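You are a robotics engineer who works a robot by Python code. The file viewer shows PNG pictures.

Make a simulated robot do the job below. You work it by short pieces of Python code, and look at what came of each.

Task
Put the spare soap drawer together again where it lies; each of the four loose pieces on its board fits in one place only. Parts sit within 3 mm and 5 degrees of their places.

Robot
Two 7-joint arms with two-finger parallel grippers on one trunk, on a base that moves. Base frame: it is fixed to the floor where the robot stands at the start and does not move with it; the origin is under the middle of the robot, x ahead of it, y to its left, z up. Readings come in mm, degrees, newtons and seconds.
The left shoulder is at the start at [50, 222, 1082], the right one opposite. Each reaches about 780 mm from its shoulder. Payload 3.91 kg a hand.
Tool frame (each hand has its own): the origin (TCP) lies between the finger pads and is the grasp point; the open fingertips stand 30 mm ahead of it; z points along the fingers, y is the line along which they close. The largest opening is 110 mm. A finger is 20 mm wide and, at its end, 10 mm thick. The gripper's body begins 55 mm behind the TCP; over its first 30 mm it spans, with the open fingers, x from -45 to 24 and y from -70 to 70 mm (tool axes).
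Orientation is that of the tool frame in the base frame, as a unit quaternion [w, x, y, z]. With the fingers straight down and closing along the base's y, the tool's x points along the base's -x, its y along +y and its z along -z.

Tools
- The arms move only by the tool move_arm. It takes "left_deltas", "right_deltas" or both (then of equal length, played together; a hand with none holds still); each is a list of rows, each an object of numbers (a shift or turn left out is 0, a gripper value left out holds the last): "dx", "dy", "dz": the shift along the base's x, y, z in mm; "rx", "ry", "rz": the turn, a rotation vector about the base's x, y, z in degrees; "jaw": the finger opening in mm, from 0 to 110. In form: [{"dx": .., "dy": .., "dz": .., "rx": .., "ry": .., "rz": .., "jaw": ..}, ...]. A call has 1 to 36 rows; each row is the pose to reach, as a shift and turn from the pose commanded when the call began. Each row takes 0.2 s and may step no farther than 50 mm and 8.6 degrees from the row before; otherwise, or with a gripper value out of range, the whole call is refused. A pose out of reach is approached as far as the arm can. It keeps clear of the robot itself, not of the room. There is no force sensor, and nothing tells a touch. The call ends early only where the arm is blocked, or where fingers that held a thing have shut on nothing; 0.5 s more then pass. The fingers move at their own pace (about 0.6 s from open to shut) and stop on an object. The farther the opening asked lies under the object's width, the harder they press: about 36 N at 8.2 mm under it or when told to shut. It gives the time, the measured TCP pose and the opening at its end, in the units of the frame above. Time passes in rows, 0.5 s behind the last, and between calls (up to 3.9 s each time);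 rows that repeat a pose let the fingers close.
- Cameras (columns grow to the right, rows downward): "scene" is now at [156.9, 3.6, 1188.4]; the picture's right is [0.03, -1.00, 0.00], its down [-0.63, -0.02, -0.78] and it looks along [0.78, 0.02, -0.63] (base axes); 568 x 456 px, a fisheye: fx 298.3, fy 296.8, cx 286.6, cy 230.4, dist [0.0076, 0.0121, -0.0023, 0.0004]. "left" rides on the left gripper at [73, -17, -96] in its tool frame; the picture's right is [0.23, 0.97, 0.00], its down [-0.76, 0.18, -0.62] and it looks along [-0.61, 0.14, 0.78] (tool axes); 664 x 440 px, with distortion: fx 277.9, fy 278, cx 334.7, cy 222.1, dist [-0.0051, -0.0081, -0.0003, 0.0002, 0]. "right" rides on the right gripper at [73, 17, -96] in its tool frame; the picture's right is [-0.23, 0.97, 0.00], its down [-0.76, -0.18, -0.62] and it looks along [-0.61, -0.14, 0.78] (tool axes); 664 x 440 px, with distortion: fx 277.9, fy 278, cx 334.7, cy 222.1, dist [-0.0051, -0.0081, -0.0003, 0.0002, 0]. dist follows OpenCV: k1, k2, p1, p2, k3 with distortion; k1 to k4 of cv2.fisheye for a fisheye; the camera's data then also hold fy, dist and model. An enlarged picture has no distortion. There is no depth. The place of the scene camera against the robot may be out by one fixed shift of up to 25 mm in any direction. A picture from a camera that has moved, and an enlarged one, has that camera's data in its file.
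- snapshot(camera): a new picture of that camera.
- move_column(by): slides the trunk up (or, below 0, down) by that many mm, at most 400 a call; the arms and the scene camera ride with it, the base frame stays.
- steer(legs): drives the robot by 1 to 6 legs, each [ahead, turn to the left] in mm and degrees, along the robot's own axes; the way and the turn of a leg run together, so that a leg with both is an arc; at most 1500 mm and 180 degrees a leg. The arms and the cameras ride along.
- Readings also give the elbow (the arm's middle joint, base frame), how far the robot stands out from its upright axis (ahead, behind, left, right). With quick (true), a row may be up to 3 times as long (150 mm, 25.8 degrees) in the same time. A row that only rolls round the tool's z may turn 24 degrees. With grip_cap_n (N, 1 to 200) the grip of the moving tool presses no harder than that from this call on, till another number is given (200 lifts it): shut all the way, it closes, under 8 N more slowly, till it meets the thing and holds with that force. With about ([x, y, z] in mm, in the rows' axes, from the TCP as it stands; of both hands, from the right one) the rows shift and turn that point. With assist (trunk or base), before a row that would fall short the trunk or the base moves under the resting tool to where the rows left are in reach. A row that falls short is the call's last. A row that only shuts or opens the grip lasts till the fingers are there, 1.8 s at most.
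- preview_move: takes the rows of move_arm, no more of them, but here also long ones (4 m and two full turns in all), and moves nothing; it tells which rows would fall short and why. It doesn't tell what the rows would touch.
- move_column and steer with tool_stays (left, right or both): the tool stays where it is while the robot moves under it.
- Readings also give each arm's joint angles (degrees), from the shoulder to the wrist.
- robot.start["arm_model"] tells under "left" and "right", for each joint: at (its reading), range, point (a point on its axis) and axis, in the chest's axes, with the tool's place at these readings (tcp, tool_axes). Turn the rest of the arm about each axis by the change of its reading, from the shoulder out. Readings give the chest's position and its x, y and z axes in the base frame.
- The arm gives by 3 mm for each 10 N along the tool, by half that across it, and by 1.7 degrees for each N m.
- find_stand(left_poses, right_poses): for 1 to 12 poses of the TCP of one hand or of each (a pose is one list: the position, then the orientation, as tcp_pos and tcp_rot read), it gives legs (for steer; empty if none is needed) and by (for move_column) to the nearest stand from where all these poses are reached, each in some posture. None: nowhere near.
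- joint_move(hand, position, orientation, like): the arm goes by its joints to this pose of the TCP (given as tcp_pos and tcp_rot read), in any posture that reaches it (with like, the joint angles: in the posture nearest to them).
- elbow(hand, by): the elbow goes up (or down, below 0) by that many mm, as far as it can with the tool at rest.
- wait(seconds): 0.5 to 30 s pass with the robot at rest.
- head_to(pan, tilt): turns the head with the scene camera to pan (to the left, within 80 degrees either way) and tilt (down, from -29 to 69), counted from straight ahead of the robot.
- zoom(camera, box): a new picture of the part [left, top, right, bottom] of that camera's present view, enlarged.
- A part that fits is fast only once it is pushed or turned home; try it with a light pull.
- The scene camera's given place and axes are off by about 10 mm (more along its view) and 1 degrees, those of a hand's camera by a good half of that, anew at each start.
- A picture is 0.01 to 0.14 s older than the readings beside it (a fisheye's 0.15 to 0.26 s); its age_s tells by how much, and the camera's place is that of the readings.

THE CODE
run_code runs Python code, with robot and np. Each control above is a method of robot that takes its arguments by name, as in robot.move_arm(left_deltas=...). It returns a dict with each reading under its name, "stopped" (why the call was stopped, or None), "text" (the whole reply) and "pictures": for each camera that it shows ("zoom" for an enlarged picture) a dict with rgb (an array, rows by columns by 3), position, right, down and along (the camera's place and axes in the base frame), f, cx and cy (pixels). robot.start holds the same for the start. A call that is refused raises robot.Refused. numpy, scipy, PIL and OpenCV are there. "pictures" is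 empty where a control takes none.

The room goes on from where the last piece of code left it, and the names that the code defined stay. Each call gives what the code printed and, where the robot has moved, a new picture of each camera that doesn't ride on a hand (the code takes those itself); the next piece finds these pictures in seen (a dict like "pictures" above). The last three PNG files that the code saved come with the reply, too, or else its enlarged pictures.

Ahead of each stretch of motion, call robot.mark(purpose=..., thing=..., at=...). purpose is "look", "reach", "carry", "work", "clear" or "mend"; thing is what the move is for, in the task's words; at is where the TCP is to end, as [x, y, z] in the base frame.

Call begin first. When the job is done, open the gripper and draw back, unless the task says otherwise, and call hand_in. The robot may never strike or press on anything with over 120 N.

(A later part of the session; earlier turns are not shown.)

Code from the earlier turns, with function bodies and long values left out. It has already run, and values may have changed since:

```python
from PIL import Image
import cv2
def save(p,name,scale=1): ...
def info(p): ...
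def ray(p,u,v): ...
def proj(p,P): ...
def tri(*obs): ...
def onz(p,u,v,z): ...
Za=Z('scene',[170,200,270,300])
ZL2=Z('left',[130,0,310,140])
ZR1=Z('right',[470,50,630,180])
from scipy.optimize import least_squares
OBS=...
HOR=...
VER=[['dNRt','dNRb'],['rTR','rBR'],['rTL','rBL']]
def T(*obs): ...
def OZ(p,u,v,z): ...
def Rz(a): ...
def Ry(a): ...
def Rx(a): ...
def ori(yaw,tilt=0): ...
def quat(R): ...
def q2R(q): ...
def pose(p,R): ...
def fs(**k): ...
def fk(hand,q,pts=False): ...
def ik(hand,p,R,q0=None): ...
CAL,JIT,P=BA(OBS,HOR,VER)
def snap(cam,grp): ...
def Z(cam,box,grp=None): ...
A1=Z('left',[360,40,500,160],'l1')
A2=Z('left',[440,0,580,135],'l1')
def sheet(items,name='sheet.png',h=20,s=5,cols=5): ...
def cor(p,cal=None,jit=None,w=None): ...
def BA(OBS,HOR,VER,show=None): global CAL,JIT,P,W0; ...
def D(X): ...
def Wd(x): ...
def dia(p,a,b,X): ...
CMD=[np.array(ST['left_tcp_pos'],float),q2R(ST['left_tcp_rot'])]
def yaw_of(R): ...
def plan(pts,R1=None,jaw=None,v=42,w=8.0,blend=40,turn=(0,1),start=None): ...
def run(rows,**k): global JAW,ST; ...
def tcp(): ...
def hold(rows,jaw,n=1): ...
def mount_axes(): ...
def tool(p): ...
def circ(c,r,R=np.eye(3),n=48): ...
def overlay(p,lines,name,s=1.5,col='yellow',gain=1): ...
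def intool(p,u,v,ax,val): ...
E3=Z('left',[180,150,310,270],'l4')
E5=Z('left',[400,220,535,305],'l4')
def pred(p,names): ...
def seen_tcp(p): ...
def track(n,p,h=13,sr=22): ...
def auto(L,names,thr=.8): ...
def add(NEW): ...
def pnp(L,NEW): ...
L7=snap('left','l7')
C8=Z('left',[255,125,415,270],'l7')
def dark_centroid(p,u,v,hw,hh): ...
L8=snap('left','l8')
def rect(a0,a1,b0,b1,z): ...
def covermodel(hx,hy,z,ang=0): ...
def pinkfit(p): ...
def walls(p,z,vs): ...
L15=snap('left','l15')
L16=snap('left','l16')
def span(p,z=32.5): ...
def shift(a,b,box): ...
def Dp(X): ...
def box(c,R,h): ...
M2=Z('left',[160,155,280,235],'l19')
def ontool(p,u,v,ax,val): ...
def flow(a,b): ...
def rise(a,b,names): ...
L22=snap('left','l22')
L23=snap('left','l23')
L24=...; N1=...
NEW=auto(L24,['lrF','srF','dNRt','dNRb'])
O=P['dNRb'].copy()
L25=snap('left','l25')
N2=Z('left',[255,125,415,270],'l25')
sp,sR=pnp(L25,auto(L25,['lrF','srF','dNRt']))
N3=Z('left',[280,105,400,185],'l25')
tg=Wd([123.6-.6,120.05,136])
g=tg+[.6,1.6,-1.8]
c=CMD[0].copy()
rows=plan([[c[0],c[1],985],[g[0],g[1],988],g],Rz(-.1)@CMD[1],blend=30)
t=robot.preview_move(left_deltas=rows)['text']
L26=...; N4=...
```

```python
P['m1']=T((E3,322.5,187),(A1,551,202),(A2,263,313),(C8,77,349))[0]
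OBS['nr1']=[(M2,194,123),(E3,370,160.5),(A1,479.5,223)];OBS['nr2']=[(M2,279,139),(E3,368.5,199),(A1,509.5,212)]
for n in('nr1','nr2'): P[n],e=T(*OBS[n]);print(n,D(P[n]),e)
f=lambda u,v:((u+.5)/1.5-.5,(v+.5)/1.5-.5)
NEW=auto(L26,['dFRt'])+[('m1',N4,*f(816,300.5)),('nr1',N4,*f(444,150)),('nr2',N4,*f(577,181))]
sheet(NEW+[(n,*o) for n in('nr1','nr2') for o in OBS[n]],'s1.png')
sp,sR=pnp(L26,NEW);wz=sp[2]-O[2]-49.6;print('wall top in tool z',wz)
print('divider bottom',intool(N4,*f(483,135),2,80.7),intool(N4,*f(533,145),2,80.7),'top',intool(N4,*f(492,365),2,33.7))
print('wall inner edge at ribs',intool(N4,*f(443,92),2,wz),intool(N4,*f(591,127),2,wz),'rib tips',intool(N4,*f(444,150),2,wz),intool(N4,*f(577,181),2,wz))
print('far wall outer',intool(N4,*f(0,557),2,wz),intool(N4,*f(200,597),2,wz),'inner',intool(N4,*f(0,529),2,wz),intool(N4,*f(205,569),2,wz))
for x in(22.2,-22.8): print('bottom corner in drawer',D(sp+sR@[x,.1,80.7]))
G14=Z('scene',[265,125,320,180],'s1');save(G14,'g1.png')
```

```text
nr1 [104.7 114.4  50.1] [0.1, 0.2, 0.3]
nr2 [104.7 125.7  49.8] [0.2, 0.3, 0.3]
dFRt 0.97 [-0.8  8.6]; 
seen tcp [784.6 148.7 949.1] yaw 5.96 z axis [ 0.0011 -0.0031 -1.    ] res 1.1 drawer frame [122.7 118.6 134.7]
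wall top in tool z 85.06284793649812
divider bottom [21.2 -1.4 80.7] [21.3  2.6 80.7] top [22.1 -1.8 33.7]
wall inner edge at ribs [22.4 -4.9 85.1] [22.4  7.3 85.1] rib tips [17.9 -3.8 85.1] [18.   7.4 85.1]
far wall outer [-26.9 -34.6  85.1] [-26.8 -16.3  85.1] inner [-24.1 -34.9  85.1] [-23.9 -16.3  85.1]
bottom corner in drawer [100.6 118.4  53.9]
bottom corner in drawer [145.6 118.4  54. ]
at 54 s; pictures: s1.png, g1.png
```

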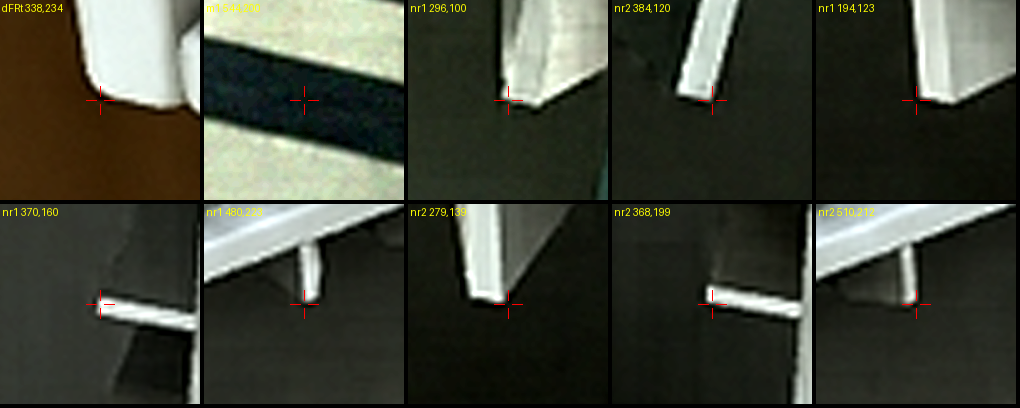

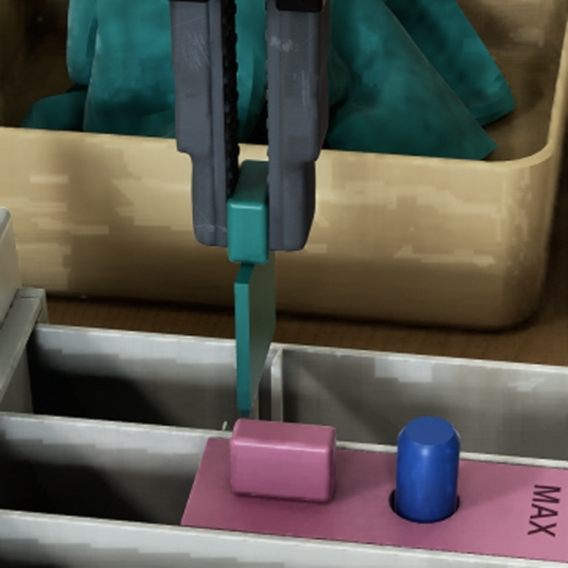

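```python
c=CMD[0]+[-.1,1.4,0]
run(plan([c-[0,0,1.5],c-[0,0,12]],v=6,blend=1))
L27=snap('left','l27');N5=Z('left',[280,105,400,185],'l27');save(N5,'n4.png',1.5)
G15=Z('scene',[265,125,320,180],'s1');save(G15,'g1.png')
```

```text
t 55.4 stopped None tcp [784.6 150.8 937.2] yaw 6.07 err [-0.6 -2.4  0.5] [ 0.06 -0.43 -0.08] w 10.7 q [93.0, 60.8, -104.6, 63.0, -83.3, 79.9, -143.2] chest [112.1, -30.1, 1170.5]
at 55 s; pictures: scene, n4.png, g1.png
```

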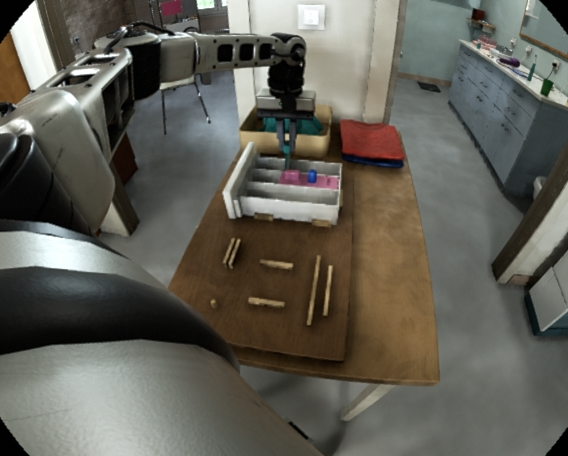

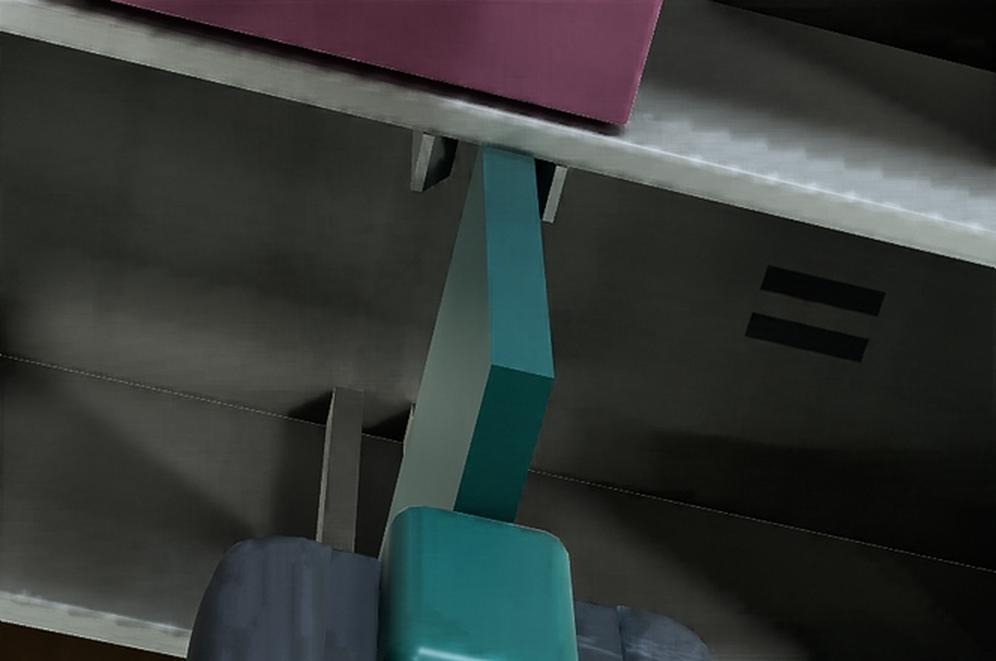

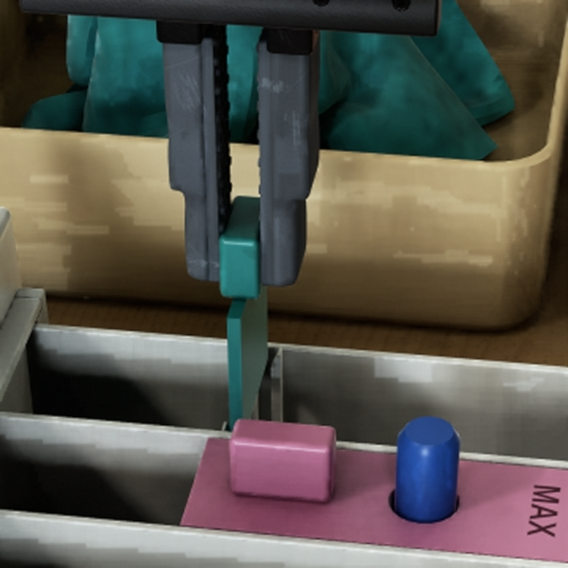

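```python
print(intool(N5,*f(412,189),2,73.3),intool(N5,*f(553,222),2,73.3))
c=CMD[0]+[0,-.5,0]
run(plan([c-[0,0,5],c-[0,0,39]],v=9,blend=2))
L28=snap('left','l28');N6=Z('left',[280,125,400,205],'l28');save(N6,'n4.png',1.5)
err=tcp()[0][2]-CMD[0][2]
if err<4:
    LM=[Wd([53,130,48.8]),Wd([97,130,48.8]),Wd([75,25,48.8]),P['dFRt'],P['m1'],Wd([97,5,48.8])]
    robot.mark(purpose='work',thing='teal divider: press home and try with a light pull',at=[784.6,150.3,898])
    run([{'dz':-4},{'dz':-8}])
    L29=snap('left','l29');print('pressed',rise(L28,L29,LM))
    G16=Z('scene',[265,130,320,185],'s1');save(G16,'g1.png')
    run([{'dz':4},{'dz':8},{'dz':9.5}])
    L30=snap('left','l30');print('pulled',rise(L28,L30,LM));save(L30,'l30.png',1.5)
```

```text
[18.2 -6.4 73.3] [18.2  4.8 73.3]
t 57.2 stopped None tcp [784.6 151.1 899. ] yaw 6.07 err [-0.6 -1.6  1.3] [ 0.06 -0.43 -0.08] w 10.7 q [87.9, 59.4, -104.7, 60.8, -82.9, 74.9, -144.0] chest [112.1, -30.2, 1170.5]
t 57.8 stopped None tcp [784.5 151.2 897.6] yaw 6.07 err [-0.7 -1.5  7.9] [-0.03 -0.78 -0.08] w 10.7 q [87.5, 59.3, -104.5, 60.5, -82.9, 74.5, -144.2] chest [112.4, -29.1, 1171.8]
pressed (array([ 0.44, -0.07, -1.25]), np.float64(74.92))
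t 58.7 stopped None tcp [784.2 150.5 901. ] yaw 6.07 err [-1.  -2.2  1.8] [ 0.07 -0.54 -0.08] w 10.7 q [88.1, 59.6, -104.4, 61.2, -83.1, 75.2, -143.8] chest [111.2, -28.8, 1171.1]
pulled (array([-0.44, -0.07,  1.56]), np.float64(0.59))
at 59 s; pictures: scene, n4.png, g1.png, l30.png
```

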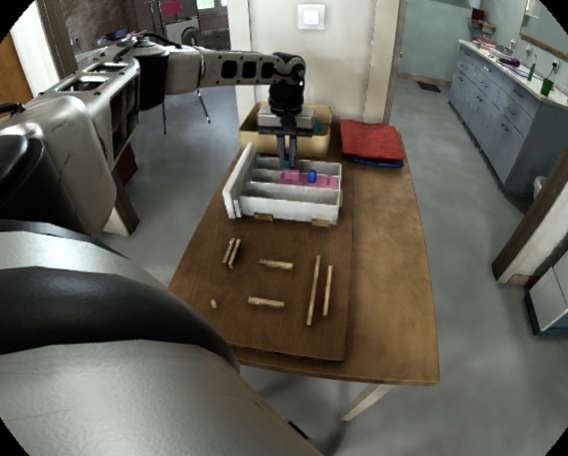

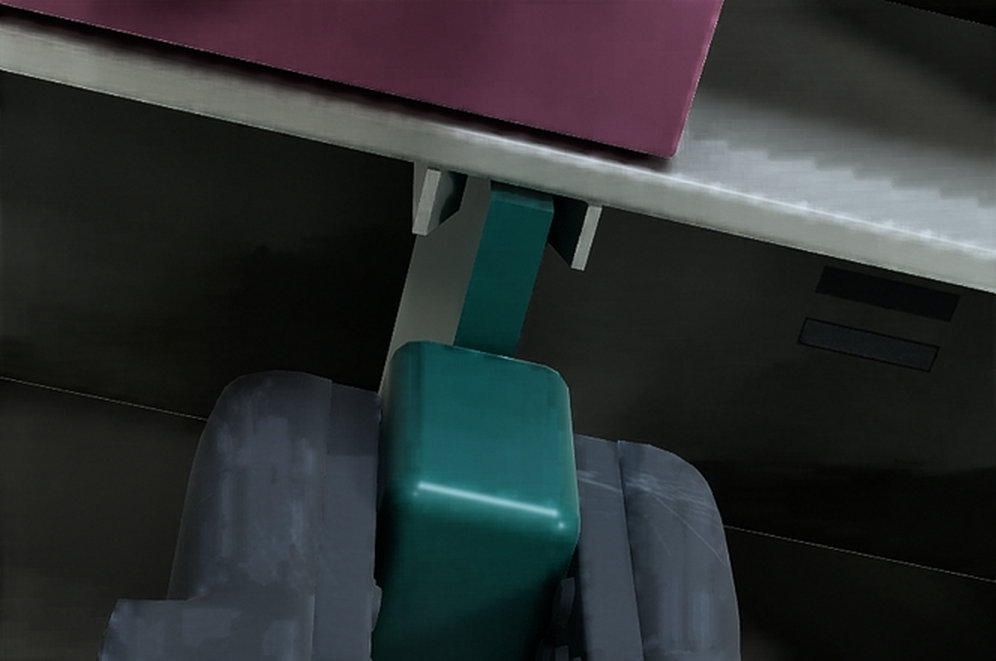

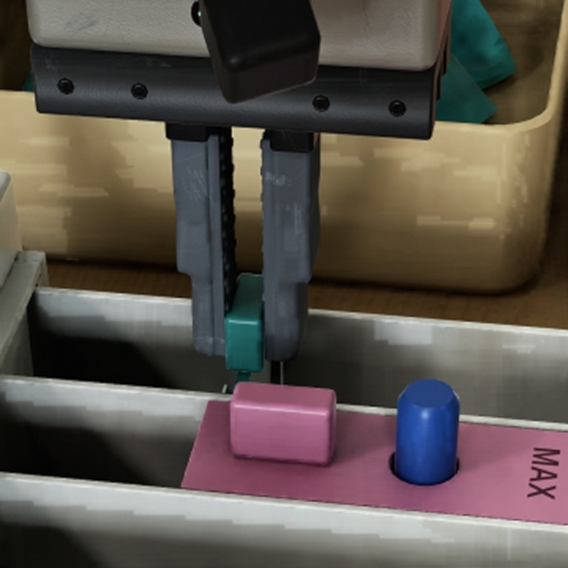

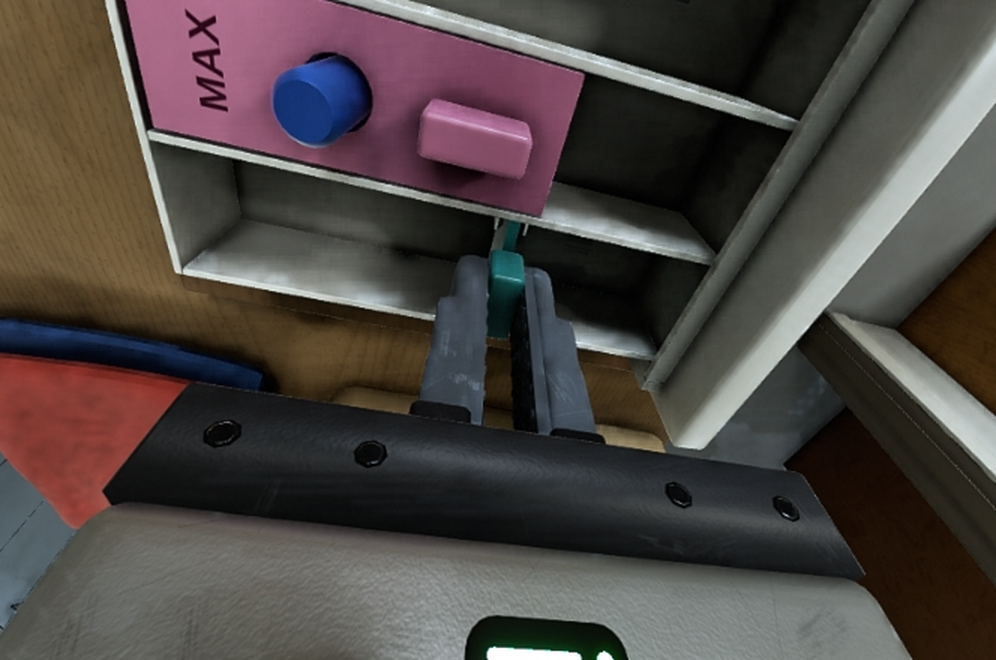

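```python
def diff(a,b):
    A=cv2.cvtColor(a['rgb'],cv2.COLOR_RGB2GRAY);B=cv2.cvtColor(b['rgb'],cv2.COLOR_RGB2GRAY)
    return np.clip(128+3*(A.astype(int)-B),0,255).astype('u1')
im=np.vstack([np.hstack([diff(L7,L8),diff(L15,L16)]),np.hstack([diff(L22,L23),diff(L29,L30)])])
Image.fromarray(im).save('d.png')
```

```text
at 59 s; pictures: d.png
```

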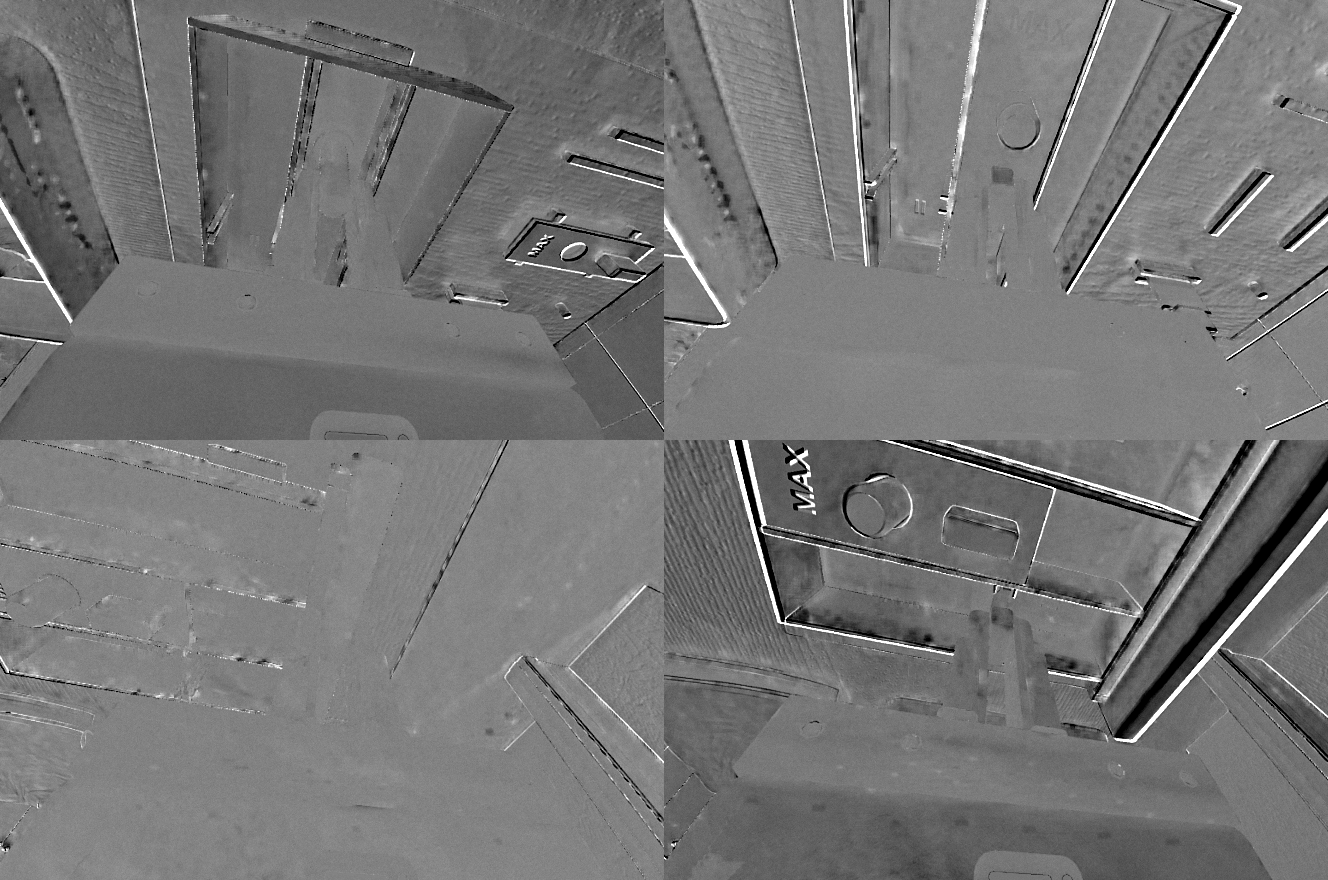

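```python
robot.mark(purpose='work',thing='teal divider: press home again and try with a light pull',at=[784.6,150.3,898])
run([{'dz':5},{'dz':8},{'dz':4},{'dz':-1},{'dz':-6},{'dz':-11},{'dz':-15},{'dz':-16.5}])
L31=snap('left','l31');print('pressed',rise(L28,L31,LM[:4]))
N7=Z('left',[280,125,400,205],'l31');save(N7,'n4.png',1.5)
run([{'dz':5},{'dz':10},{'dz':14},{'dz':16}])
L32=snap('left','l32');print('pulled',rise(L28,L32,LM[:4]))
Image.fromarray(np.hstack([diff(L29,L31),diff(L31,L32)])).save('d.png')
```

```text
t 60.4 stopped None tcp [784.6 151.2 897.1] yaw 6.19 err [-0.6 -1.5 14.4] [ 0.07 -0.66  0.04] w 10.7 q [87.0, 58.8, -103.9, 59.7, -83.0, 74.8, -144.4] chest [111.2, -29.4, 1172.1]
pressed (array([ 0.04, -0.29, -1.49]), np.float64(0.35))
t 61.5 stopped None tcp [783.5 150.2 899.8] yaw 6.07 err [-1.7 -2.5  1.1] [ 0.06 -0.43 -0.08] w 10.7 q [87.5, 59.6, -103.8, 61.0, -83.3, 75.3, -143.9] chest [112.9, -30.2, 1171.5]
pulled (array([-0.07,  0.01,  0.16]), np.float64(0.27))
at 62 s; pictures: scene, n4.png, d.png
```

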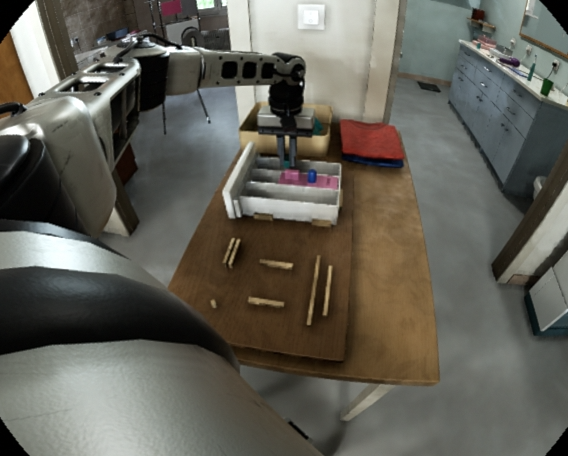

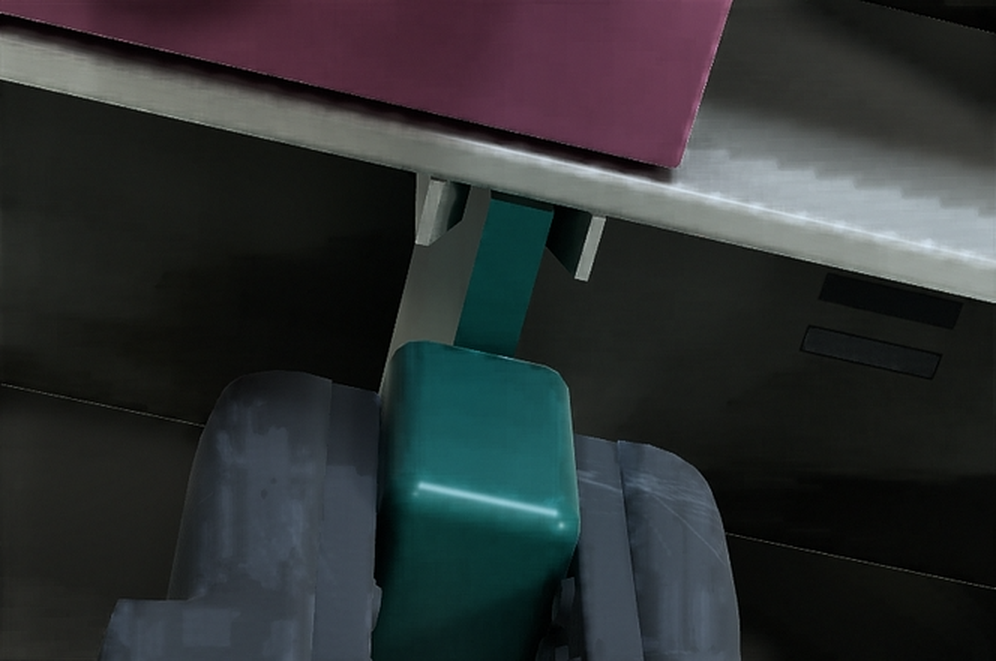

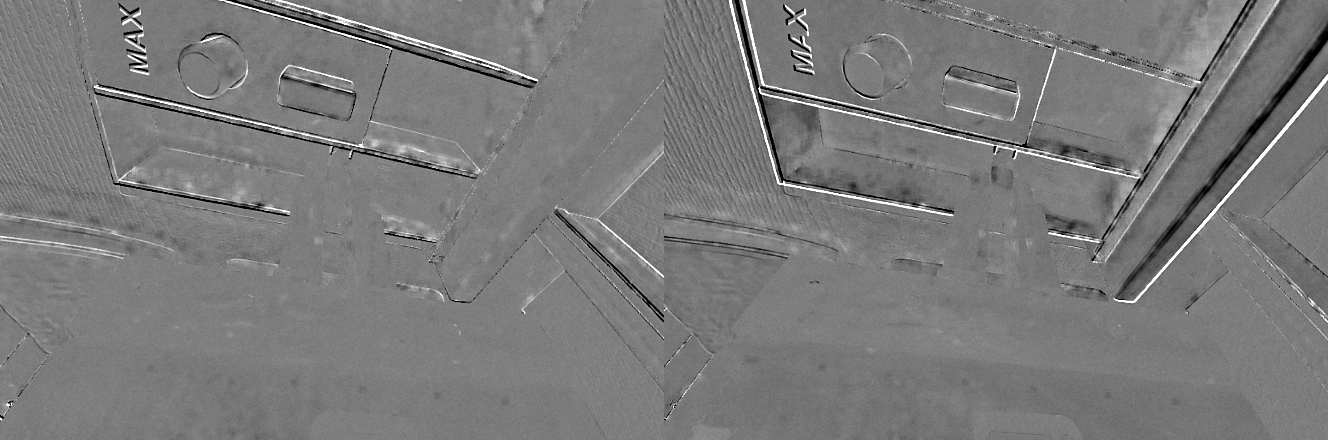

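```python
robot.mark(purpose='carry',thing='teal divider: set down in its slot',at=[784.4,150.6,897.5])
run([{'dz':-2.5,'dx':.3},{'dz':-4,'dx':.3}])
robot.mark(purpose='clear',thing='teal divider',at=[700,165,1040])
run([{'jaw':36.}])
c=CMD[0].copy()
rows=plan([c+[0,0,70],[700,165,1040]],blend=30)
t=robot.preview_move(left_deltas=rows)['text'];print(t)
if t.startswith('every row'): run(rows)
L33=snap('left','l33');save(L33,'l33.png',1.5)
G17=Z('scene',[212,130,352,240],'s1');save(G17,'g1.png',1.5)
```

```text
t 62.0 stopped None tcp [784.4 150.3 899. ] yaw 6.07 err [-1.1 -2.4  4.3] [ 0.07 -0.54 -0.08] w 10.7 q [87.2, 59.3, -103.7, 60.4, -83.2, 75.0, -144.2] chest [112.8, -30.2, 1171.7]
t 62.6 stopped None tcp [784.  152.2 896.1] yaw 6.07 err [-1.5 -0.5  1.4] [ 0.07 -0.54 -0.08] w 35.9 q [87.0, 59.5, -103.8, 60.6, -83.3, 74.8, -144.2] chest [112.9, -30.2, 1171.6]
every row is in reach
t 64.4 stopped None tcp [ 699.   164.8 1039.9] yaw 6.07 err [-1.  -0.2 -0.1] [-0.03 -0.78 -0.08] w 35.9 q [108.1, 76.8, -100.5, 91.4, -86.0, 96.7, -130.1] chest [112.5, -29.6, 1170.9]
at 64 s; pictures: scene, l33.png, g1.png
```

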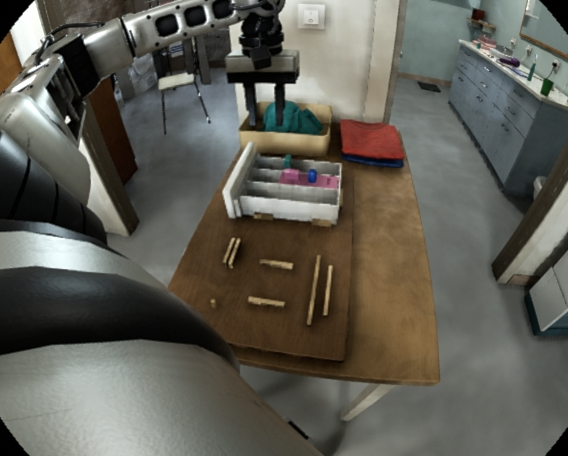

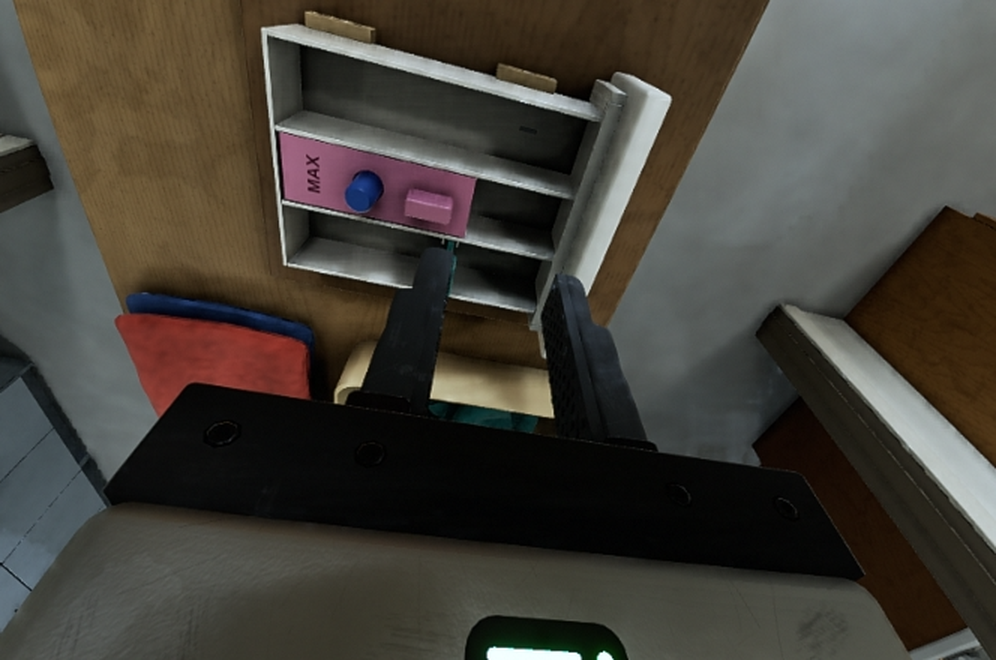

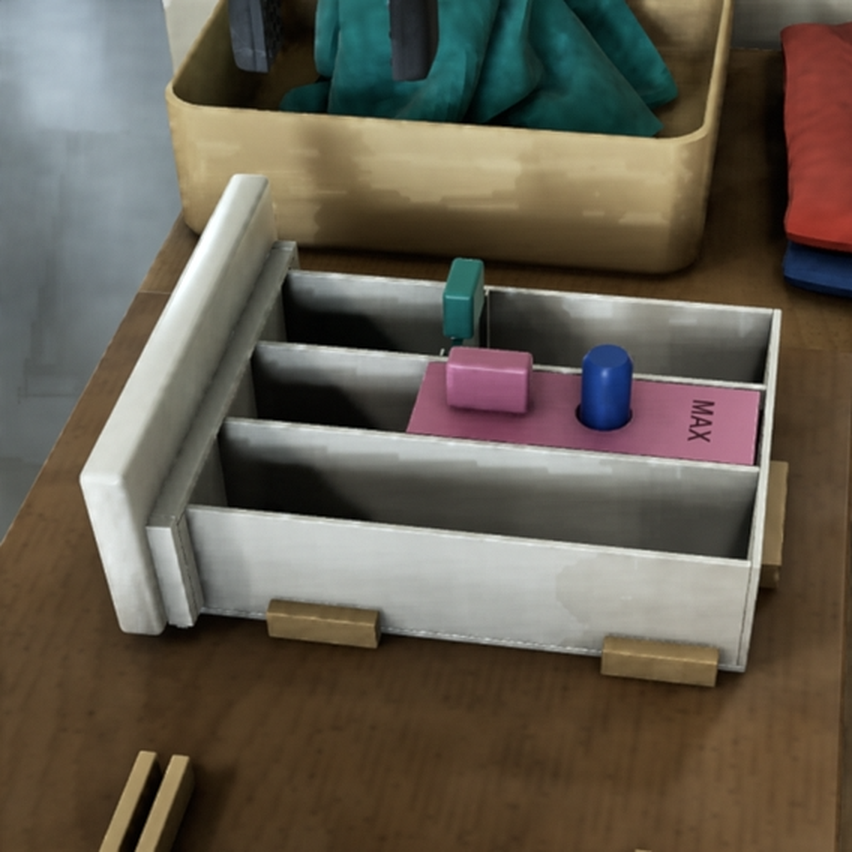

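```python
sp,sR=pnp(L33,auto(L33,['dFRt','dNRt','clL','clR','w1R']))
G17['grp']='sy'
ob=[(n,G17,*f(u,v)) for n,u,v in[('dFRt',781,310),('dNRt',759,564),('dNRb',745,671),('clL',267,615),('clR',376,626),('w1R',759,468)]]
s=least_squares(lambda j:np.concatenate([(j-JIT['s1'])/[1.5,1.5,1.5,.2,.2,.2]]+[proj(cor(p,jit={'sy':j}),P[n])[0]-[u,v] for n,p,u,v in ob]),JIT['s1']);JIT['sy']=s.x;print(s.fun[6:].round(1))
Rd=Rz(6.0)
M=[circ(Wd([75.2,60.2,73]),7),rect(53.5,96.9,5.2,129,49)]+box(Wd([123.6,120.1,59.5]),Rd,np.array([13,6,9.5]))+box(Wd([75.2,102.2,59]),Rd,np.array([6,15,10]))+box(Wd([75.2,212.6,45]),Rd,np.array([97.5,8,35]))+[(l,'red') for l in box(Wd([75.2,199.9,52.5]),Rd,np.array([90.5,4.7,2.5]))]
overlay(cor(G17),M,'o1.png',s=2)
Q1=Z('left',[165,5,465,245],'l33');overlay(cor(Q1),M,'o2.png',s=2)
Q2=Z('left',[335,40,455,140],'l33');save(Q2,'q2.png',1.5)
```

```text
dFRt 0.97 [-1.3 -0.9]; dNRt 0.91 [-5.2 -1.5]; clL 0.86 [-5.  -8.8]; clR 0.9 [ -3.6 -10. ]; w1R 0.96 [-4.3 -3.2]; 
seen tcp [ 700.7  163.8 1042.2] yaw 5.87 z axis [ 0.0062  0.0032 -1.    ] res 2.2 drawer frame [ 40.9 142.2 227.8]
[ 0.  -1.1  0.7  1.3  0.1 -0.  -0.3 -0.2 -0.3 -1.1 -0.3  1.1]
at 64 s; pictures: o1.png, o2.png, q2.png
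```

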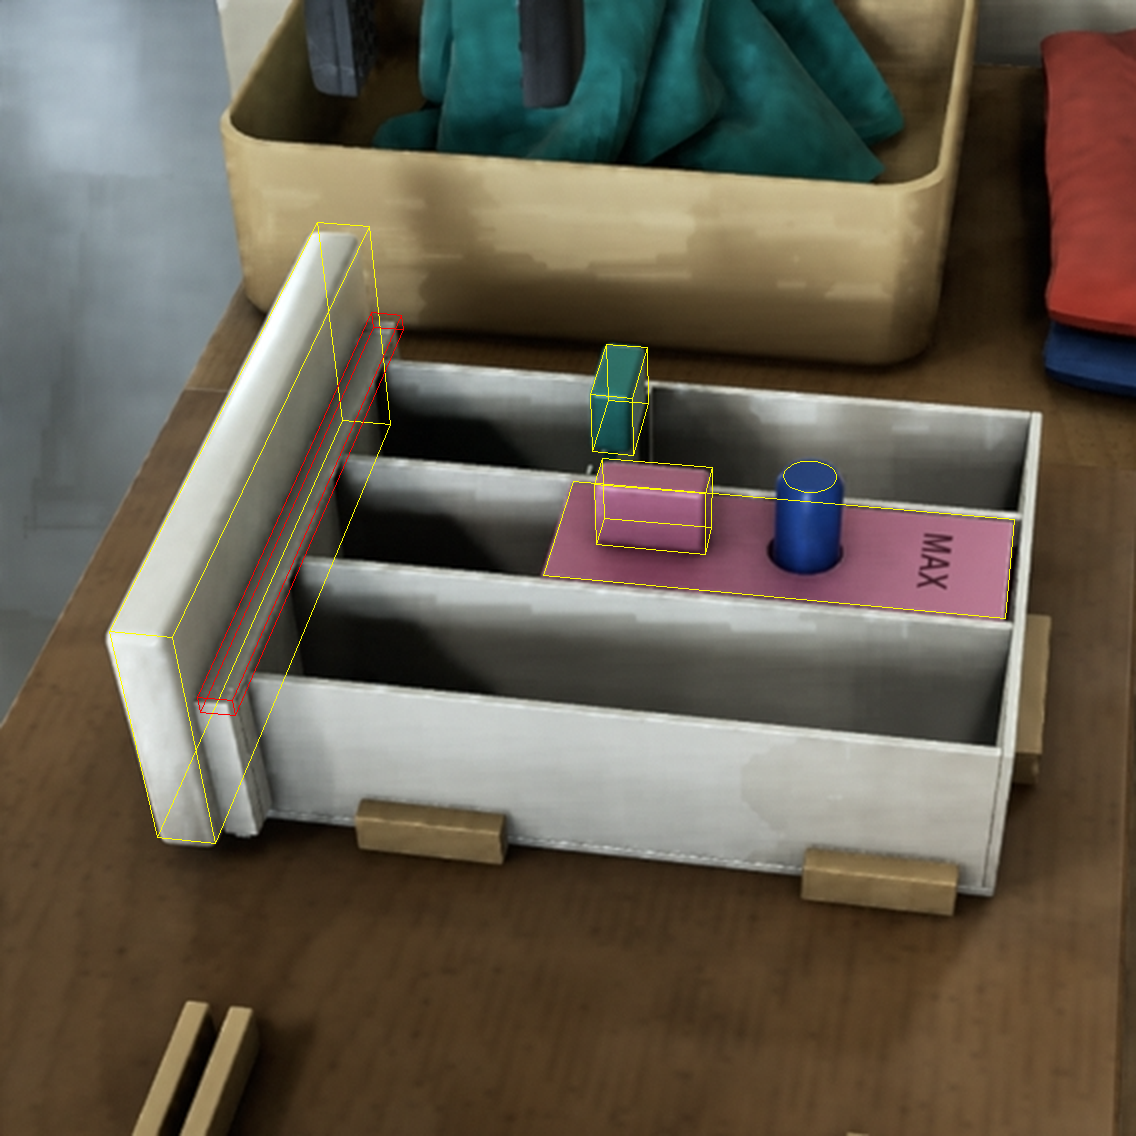

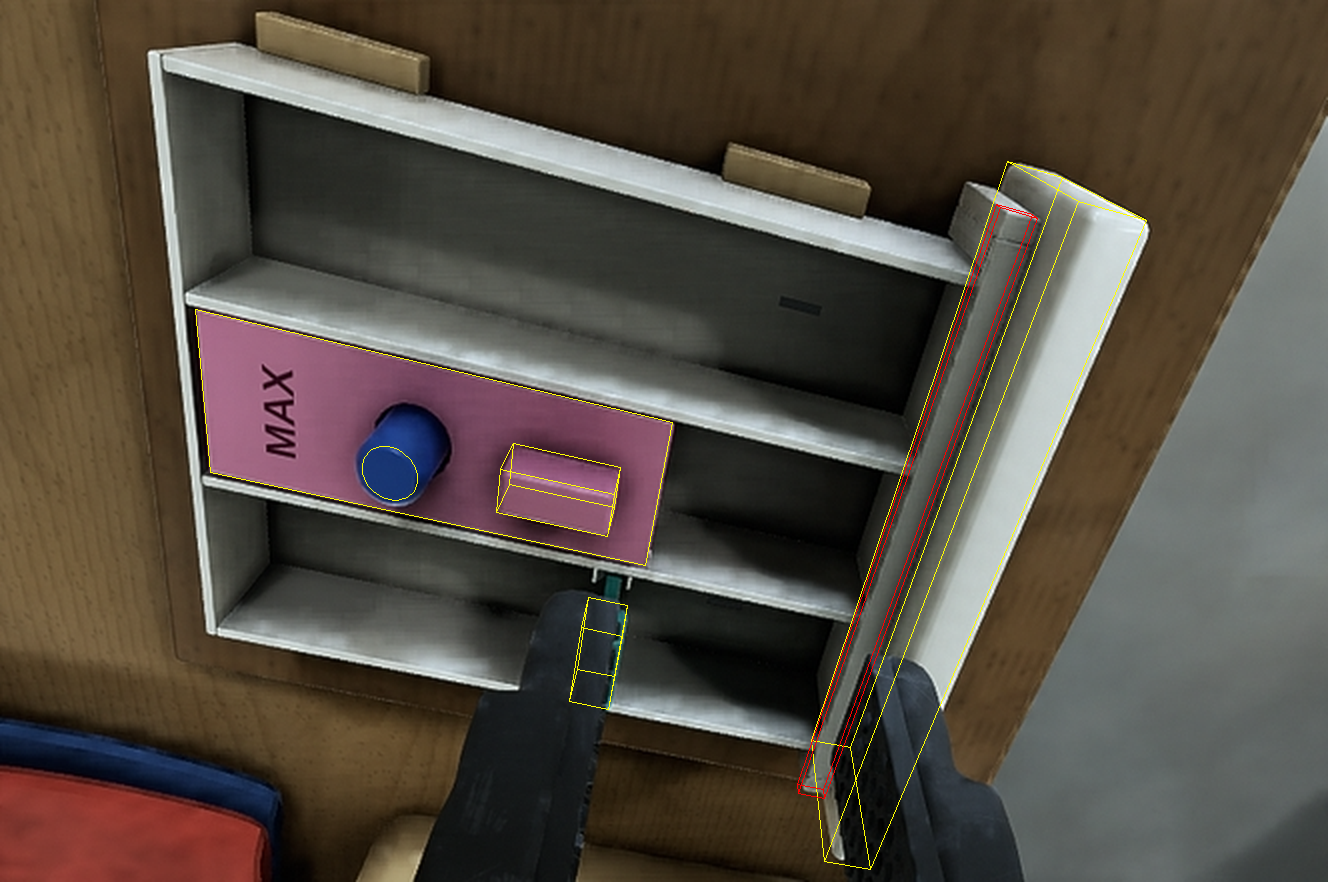

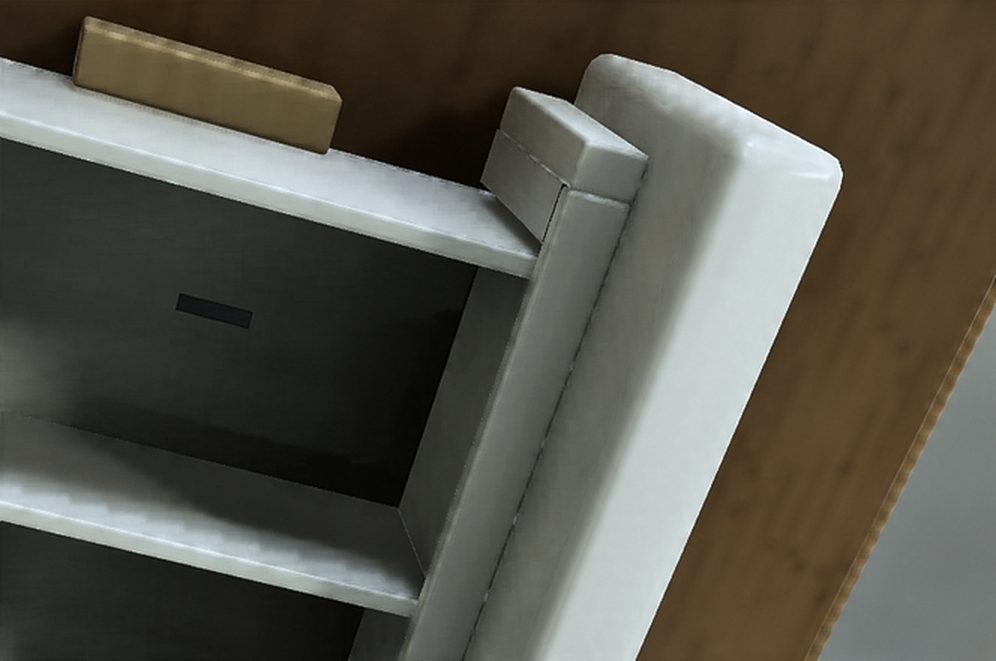

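Request:
hand_in()

```text
Handed in.
```

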